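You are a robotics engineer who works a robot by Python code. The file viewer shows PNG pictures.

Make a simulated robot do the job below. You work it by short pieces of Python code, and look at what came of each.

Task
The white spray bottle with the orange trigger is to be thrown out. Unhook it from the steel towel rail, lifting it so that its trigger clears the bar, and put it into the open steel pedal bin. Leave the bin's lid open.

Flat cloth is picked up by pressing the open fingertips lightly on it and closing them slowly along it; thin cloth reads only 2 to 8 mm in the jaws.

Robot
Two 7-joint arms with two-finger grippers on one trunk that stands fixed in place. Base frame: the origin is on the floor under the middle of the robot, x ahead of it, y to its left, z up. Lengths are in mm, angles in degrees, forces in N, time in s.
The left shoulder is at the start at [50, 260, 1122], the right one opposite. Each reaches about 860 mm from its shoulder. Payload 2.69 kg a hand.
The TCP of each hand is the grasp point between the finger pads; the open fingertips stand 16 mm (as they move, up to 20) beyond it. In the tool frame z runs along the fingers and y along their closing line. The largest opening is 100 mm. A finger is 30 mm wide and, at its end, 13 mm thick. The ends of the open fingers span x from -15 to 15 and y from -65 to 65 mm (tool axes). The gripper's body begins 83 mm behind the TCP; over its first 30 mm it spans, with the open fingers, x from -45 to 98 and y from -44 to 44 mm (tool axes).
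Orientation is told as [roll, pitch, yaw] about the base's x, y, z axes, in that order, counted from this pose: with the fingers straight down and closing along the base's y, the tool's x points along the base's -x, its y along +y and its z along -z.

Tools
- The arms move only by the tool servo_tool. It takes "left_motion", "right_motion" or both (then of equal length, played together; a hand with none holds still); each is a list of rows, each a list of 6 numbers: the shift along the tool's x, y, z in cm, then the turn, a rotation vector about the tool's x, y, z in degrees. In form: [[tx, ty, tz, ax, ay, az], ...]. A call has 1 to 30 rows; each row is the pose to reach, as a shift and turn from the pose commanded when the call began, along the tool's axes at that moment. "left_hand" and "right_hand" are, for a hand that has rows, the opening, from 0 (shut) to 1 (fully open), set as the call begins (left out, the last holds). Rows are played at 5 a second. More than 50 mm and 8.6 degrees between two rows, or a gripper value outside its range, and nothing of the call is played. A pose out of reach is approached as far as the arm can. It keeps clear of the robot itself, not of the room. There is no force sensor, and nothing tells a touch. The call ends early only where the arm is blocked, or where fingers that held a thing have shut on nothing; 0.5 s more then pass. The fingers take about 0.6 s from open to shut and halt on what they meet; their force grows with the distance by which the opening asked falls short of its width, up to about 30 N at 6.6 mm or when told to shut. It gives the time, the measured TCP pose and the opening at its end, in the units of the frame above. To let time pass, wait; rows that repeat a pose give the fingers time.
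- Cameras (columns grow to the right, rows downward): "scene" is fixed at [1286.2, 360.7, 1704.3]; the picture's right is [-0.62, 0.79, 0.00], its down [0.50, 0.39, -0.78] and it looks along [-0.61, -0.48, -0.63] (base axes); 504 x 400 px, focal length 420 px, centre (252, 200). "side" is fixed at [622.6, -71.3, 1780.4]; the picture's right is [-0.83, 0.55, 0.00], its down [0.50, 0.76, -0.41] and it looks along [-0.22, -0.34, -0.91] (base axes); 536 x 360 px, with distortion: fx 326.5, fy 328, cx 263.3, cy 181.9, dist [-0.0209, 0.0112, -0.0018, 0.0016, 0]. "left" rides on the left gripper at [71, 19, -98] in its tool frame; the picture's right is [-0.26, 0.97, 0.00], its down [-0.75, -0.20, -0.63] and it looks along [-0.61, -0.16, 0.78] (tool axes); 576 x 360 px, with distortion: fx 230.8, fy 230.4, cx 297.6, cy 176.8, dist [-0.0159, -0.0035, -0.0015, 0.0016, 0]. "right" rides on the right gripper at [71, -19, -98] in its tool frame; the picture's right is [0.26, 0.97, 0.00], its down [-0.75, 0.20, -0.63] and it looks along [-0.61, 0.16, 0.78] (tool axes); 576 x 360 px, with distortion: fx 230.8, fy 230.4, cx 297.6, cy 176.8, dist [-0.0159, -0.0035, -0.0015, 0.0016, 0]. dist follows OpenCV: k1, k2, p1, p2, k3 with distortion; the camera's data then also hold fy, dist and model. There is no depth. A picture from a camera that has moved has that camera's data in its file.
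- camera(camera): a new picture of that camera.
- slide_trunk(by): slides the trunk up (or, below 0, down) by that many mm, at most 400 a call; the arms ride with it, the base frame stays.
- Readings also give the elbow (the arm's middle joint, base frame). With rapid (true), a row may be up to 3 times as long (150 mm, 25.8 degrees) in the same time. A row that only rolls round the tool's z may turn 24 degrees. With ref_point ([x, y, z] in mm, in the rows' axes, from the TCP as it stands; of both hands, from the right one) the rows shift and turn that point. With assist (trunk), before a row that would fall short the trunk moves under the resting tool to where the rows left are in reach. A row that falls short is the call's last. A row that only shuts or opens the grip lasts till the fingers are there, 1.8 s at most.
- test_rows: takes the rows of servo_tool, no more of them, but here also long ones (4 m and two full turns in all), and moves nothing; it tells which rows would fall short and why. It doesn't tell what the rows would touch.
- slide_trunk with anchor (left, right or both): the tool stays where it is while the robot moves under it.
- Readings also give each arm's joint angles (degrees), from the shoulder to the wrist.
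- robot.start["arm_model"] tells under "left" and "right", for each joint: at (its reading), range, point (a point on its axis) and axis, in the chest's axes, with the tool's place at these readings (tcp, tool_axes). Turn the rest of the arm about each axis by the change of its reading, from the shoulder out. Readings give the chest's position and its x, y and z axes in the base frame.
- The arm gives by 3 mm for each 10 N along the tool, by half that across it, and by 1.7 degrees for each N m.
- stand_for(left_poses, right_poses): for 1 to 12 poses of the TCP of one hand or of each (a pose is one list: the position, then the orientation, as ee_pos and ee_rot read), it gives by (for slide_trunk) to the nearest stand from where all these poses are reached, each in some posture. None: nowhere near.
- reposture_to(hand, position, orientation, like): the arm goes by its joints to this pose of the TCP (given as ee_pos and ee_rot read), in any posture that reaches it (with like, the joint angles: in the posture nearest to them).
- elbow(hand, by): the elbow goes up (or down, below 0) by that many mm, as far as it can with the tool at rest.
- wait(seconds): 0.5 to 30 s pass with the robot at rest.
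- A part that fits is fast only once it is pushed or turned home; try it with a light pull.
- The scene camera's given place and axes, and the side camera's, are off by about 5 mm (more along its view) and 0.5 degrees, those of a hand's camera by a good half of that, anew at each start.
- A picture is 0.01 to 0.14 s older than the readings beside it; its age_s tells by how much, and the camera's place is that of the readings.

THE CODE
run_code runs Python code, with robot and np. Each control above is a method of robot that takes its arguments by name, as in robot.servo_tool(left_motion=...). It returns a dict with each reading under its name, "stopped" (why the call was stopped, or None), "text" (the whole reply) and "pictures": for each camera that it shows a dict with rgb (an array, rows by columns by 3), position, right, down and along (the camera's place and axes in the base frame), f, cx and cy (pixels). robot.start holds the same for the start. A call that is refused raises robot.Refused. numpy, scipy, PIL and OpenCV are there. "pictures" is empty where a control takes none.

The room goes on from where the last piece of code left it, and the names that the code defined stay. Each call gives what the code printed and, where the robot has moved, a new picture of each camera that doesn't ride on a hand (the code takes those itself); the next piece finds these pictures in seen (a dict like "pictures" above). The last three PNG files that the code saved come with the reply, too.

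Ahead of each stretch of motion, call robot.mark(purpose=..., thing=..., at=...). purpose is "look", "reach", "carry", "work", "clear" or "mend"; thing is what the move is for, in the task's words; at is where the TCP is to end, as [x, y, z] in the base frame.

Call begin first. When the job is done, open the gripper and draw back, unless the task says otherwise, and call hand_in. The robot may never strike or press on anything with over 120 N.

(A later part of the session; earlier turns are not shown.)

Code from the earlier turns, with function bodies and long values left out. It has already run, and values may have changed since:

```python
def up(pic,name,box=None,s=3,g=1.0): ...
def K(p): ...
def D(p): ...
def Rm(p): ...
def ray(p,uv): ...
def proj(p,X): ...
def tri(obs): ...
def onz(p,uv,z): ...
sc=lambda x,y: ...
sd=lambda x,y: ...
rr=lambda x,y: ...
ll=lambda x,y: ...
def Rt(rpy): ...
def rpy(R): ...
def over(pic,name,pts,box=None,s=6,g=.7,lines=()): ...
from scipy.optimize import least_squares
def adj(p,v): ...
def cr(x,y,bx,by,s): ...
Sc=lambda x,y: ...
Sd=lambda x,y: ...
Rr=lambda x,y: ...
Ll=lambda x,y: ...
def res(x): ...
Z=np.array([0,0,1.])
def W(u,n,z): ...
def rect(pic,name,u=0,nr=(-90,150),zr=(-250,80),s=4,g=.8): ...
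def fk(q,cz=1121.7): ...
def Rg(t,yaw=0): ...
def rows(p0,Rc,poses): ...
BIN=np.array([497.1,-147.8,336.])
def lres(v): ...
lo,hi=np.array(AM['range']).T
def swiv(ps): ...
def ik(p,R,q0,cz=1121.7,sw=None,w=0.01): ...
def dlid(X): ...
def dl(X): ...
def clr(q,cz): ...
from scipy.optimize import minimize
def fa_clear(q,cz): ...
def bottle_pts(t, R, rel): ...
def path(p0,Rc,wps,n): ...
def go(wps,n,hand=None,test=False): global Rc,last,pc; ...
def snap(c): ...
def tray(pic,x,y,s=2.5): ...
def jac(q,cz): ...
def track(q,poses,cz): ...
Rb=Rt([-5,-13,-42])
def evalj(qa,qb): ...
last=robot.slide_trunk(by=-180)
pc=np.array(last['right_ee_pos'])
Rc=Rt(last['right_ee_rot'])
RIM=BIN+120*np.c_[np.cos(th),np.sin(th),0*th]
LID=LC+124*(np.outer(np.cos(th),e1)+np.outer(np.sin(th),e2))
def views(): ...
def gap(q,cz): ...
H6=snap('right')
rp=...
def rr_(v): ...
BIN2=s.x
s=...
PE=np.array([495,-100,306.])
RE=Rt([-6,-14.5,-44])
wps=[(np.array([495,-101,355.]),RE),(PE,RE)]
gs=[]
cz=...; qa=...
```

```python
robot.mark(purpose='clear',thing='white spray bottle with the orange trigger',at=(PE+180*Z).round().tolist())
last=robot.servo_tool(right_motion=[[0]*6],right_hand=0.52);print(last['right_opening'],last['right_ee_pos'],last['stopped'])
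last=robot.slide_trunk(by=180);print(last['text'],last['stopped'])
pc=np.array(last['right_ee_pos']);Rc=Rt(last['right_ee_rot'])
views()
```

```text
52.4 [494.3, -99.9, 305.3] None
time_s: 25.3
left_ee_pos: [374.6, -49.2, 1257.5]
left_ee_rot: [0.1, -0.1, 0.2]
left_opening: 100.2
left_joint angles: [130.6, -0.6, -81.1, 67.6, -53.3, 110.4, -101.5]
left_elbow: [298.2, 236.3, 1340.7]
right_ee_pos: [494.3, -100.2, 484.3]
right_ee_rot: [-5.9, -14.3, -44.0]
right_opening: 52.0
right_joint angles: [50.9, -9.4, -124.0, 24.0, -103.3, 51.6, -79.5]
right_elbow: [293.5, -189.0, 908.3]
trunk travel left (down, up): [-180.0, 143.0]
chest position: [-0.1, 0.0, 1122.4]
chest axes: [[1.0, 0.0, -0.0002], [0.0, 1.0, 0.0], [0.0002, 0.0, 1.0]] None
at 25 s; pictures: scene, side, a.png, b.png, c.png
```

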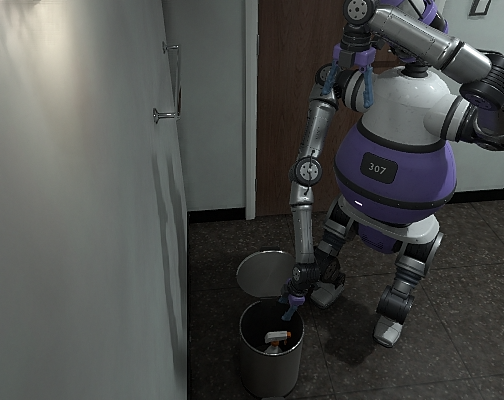

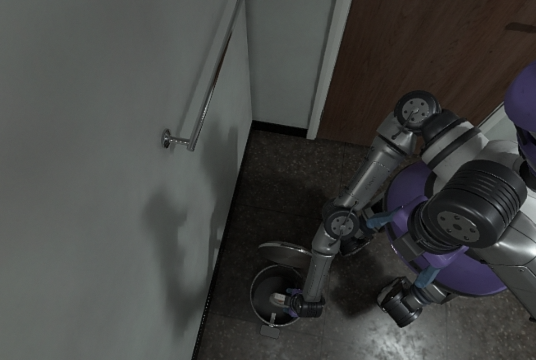

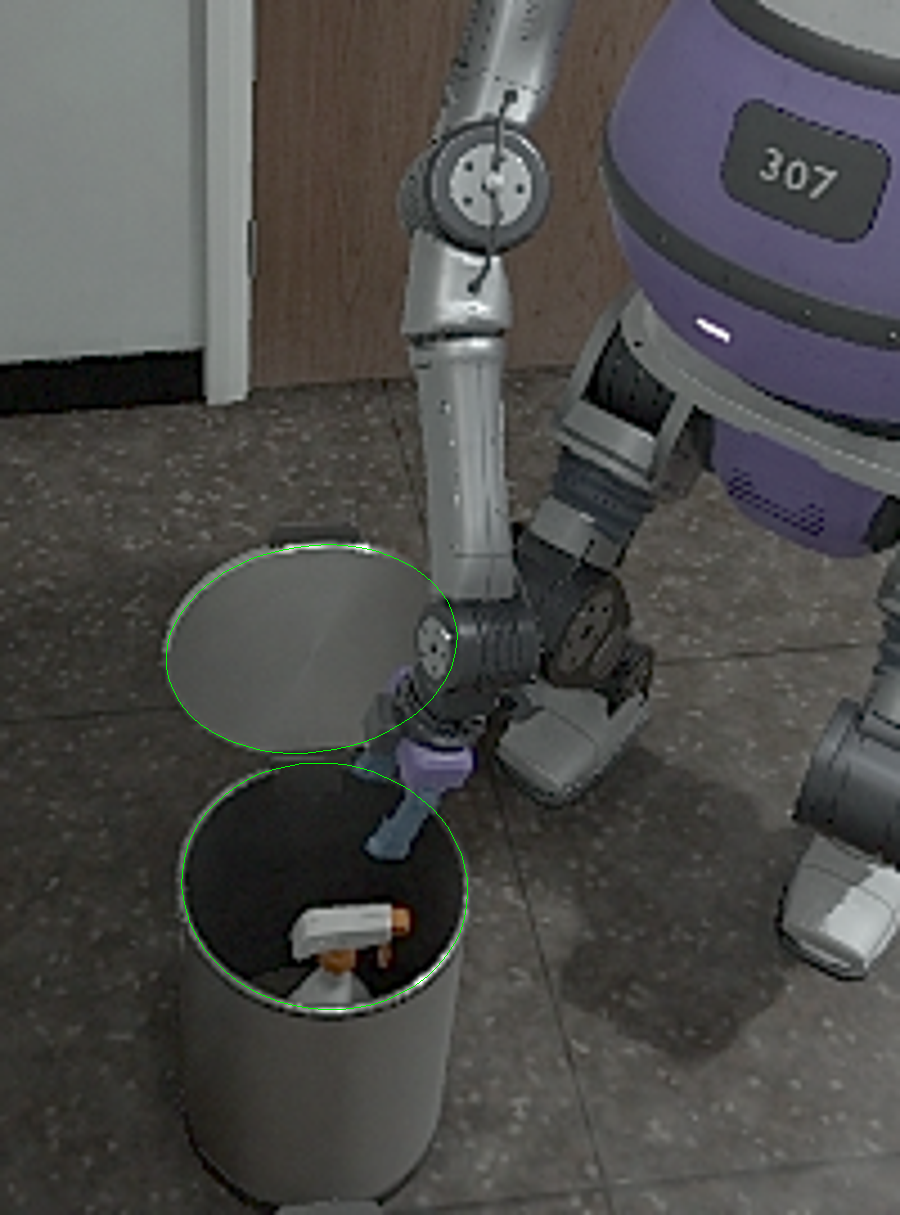

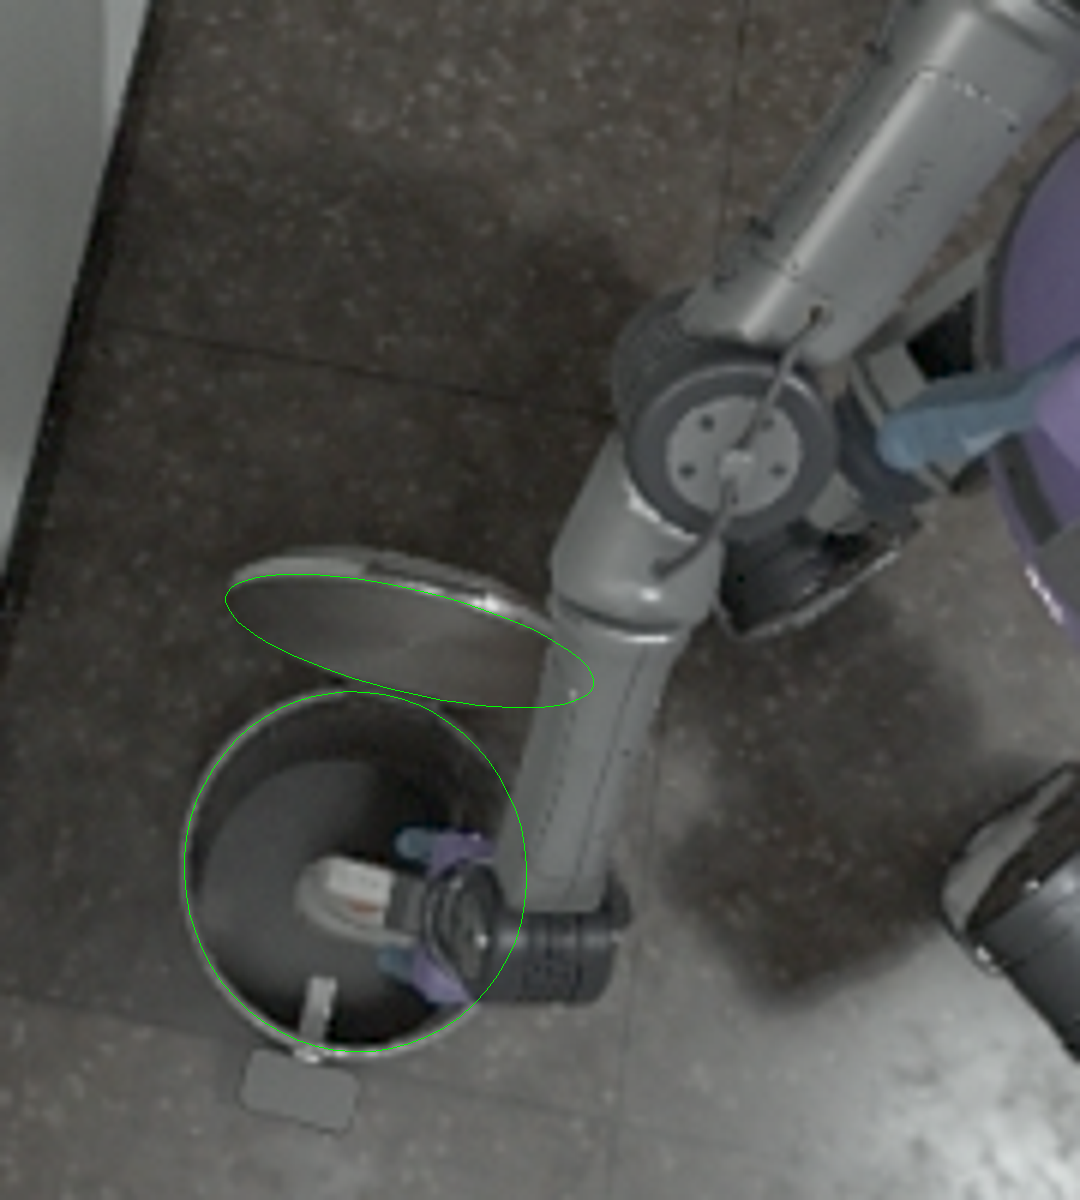

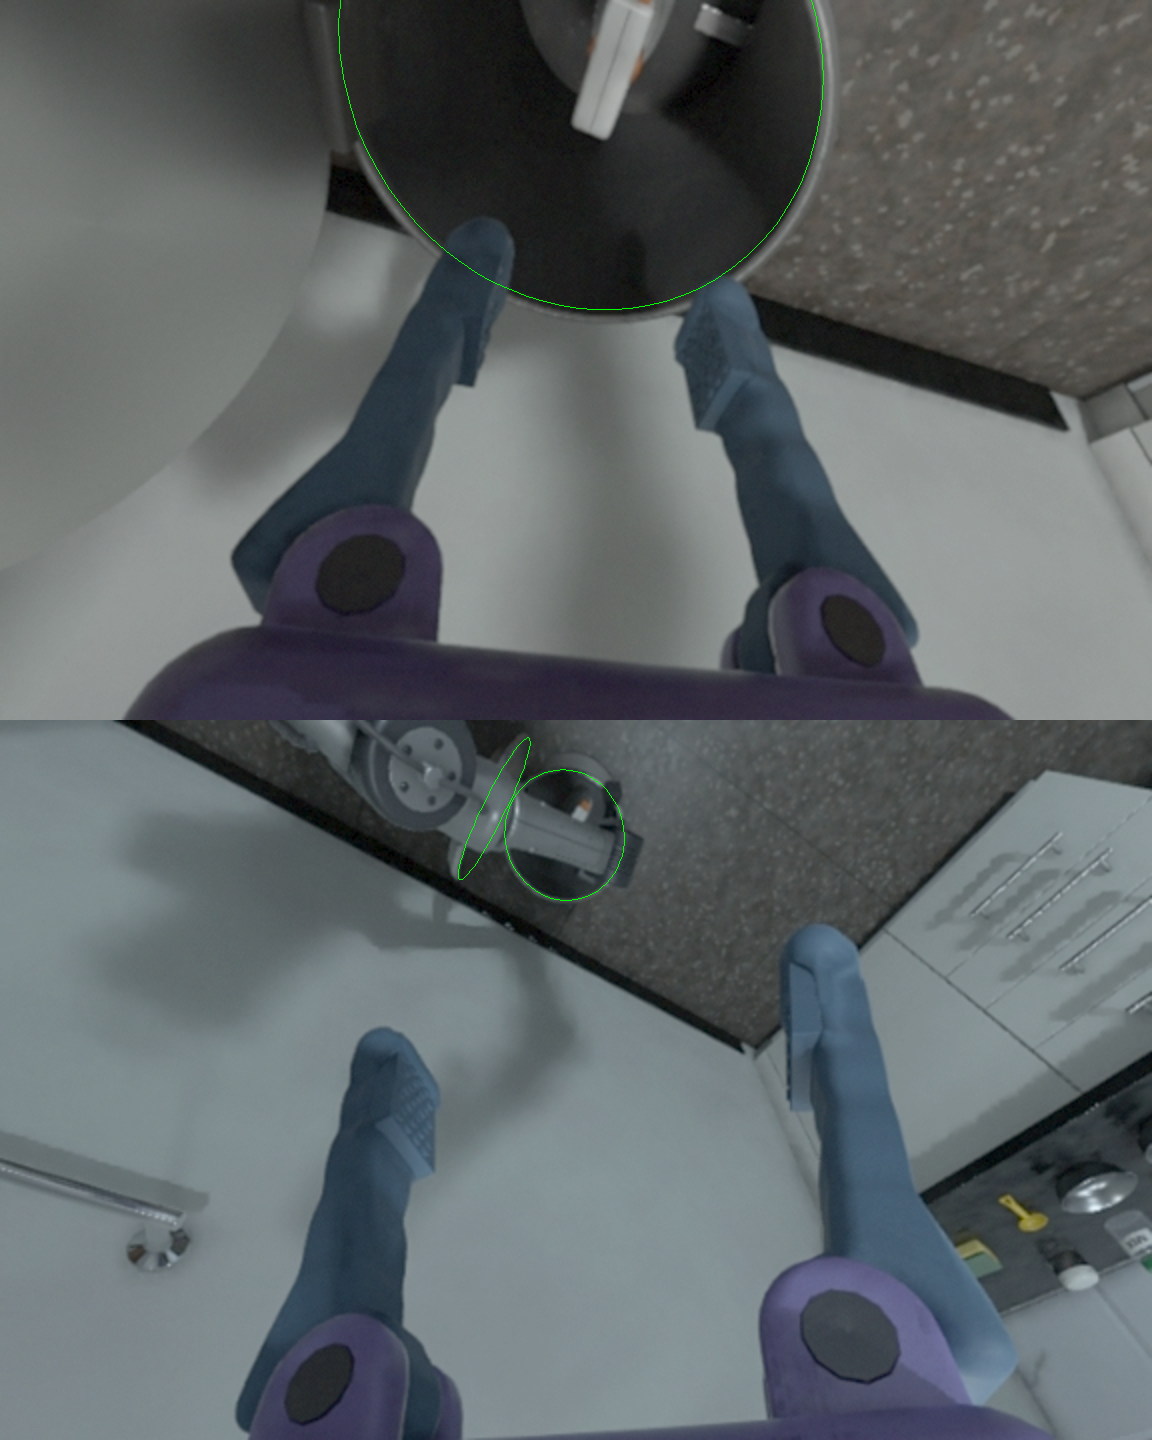

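```python
PF=np.array([490,-100,720.])
robot.mark(purpose='clear',thing='open steel pedal bin',at=PF.tolist())
r=go([(PF,Rc)],8,hand=1.0)
over(snap('scene'),'a.png',[],box=(200,200,360,400),s=5,g=.6,lines=[RIM,LID])
over(snap('side'),'b.png',[],box=(220,210,360,350),s=6,g=.6,lines=[RIM,LID])
```

```text
TEST every row is in reach
time_s: 27.3
left_ee_pos: [374.2, -49.2, 1258.0]
left_ee_rot: [0.0, -0.1, 0.2]
left_opening: 100.2
left_joint angles: [130.6, -0.6, -81.1, 67.6, -53.3, 110.5, -101.5]
left_elbow: [298.2, 236.3, 1340.7]
right_ee_pos: [490.7, -100.2, 719.9]
right_ee_rot: [-5.7, -14.4, -43.9]
right_opening: 100.1
right_joint angles: [85.2, 11.3, -120.1, 83.7, -102.2, 71.0, -56.7]
right_elbow: [375.0, -310.9, 1085.9]
right joints allow a turn about the tool's z of: [260.0, -110.0]
trunk travel left (down, up): [-180.0, 143.0]
chest position: [-0.4, 0.0, 1122.5]
chest axes: [[1.0, 0.0, 0.0002], [0.0, 1.0, 0.0], [-0.0002, 0.0, 1.0]] None
at 27 s; pictures: scene, side, a.png, b.png
```

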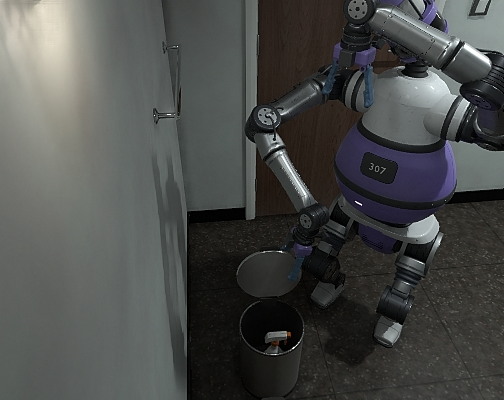

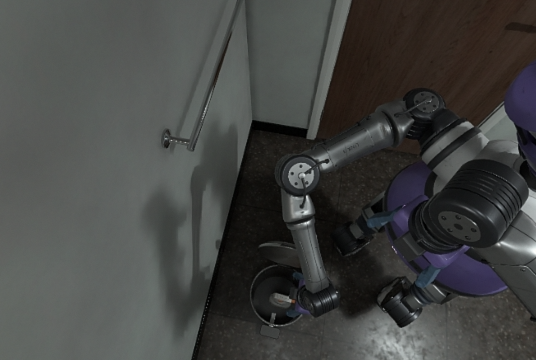

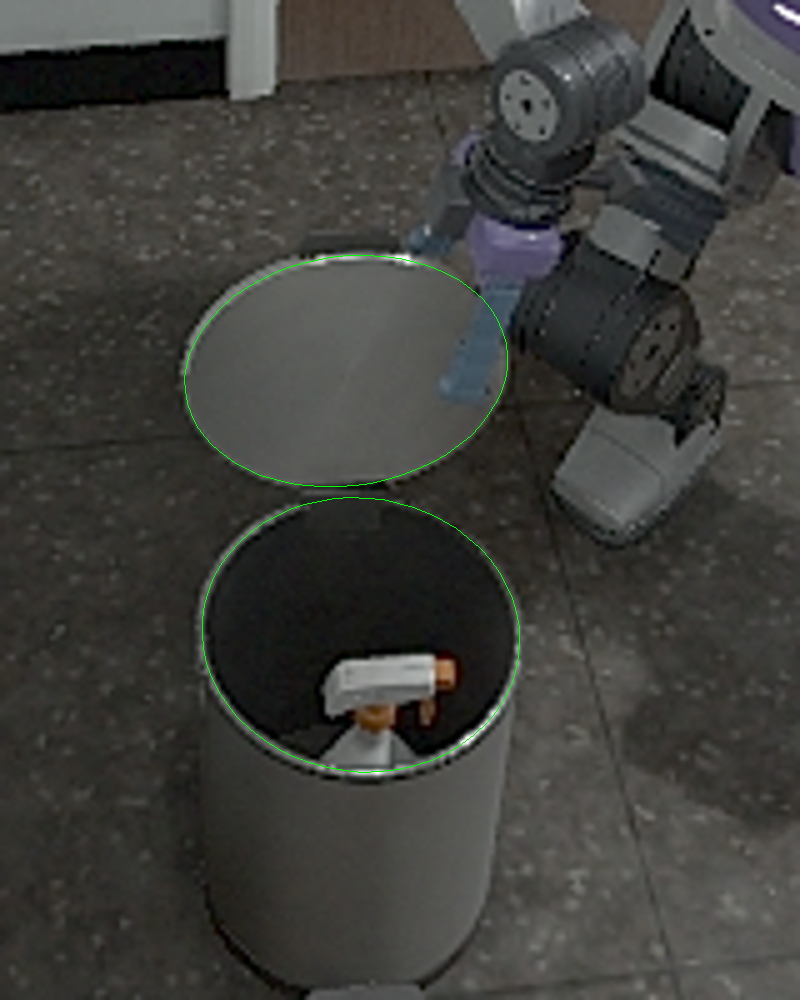

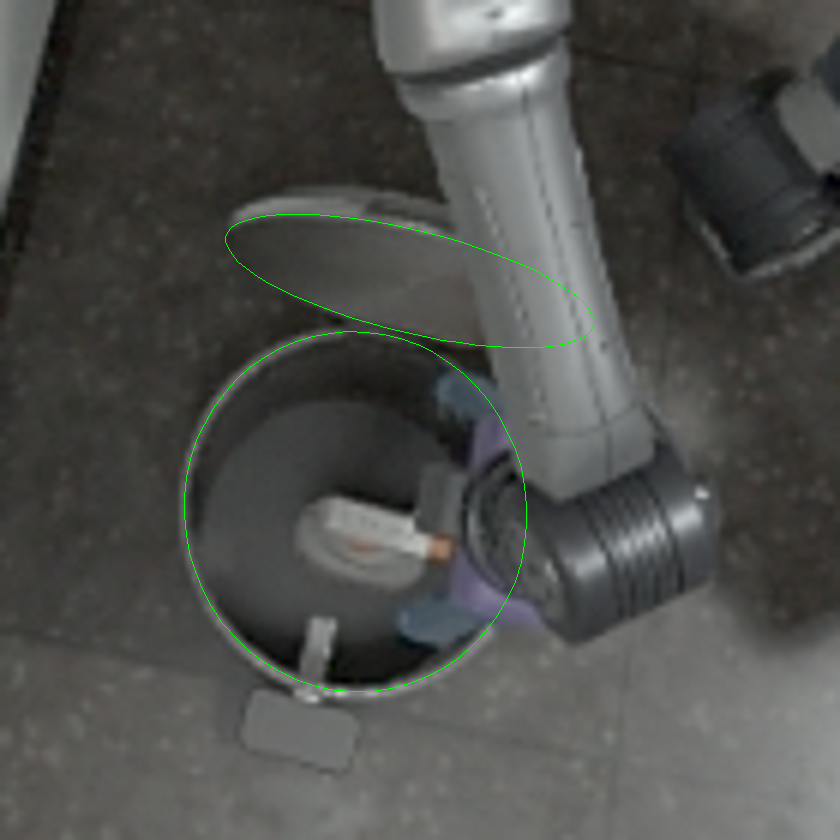

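Request:
hand_in()

```text
Handed in.
```

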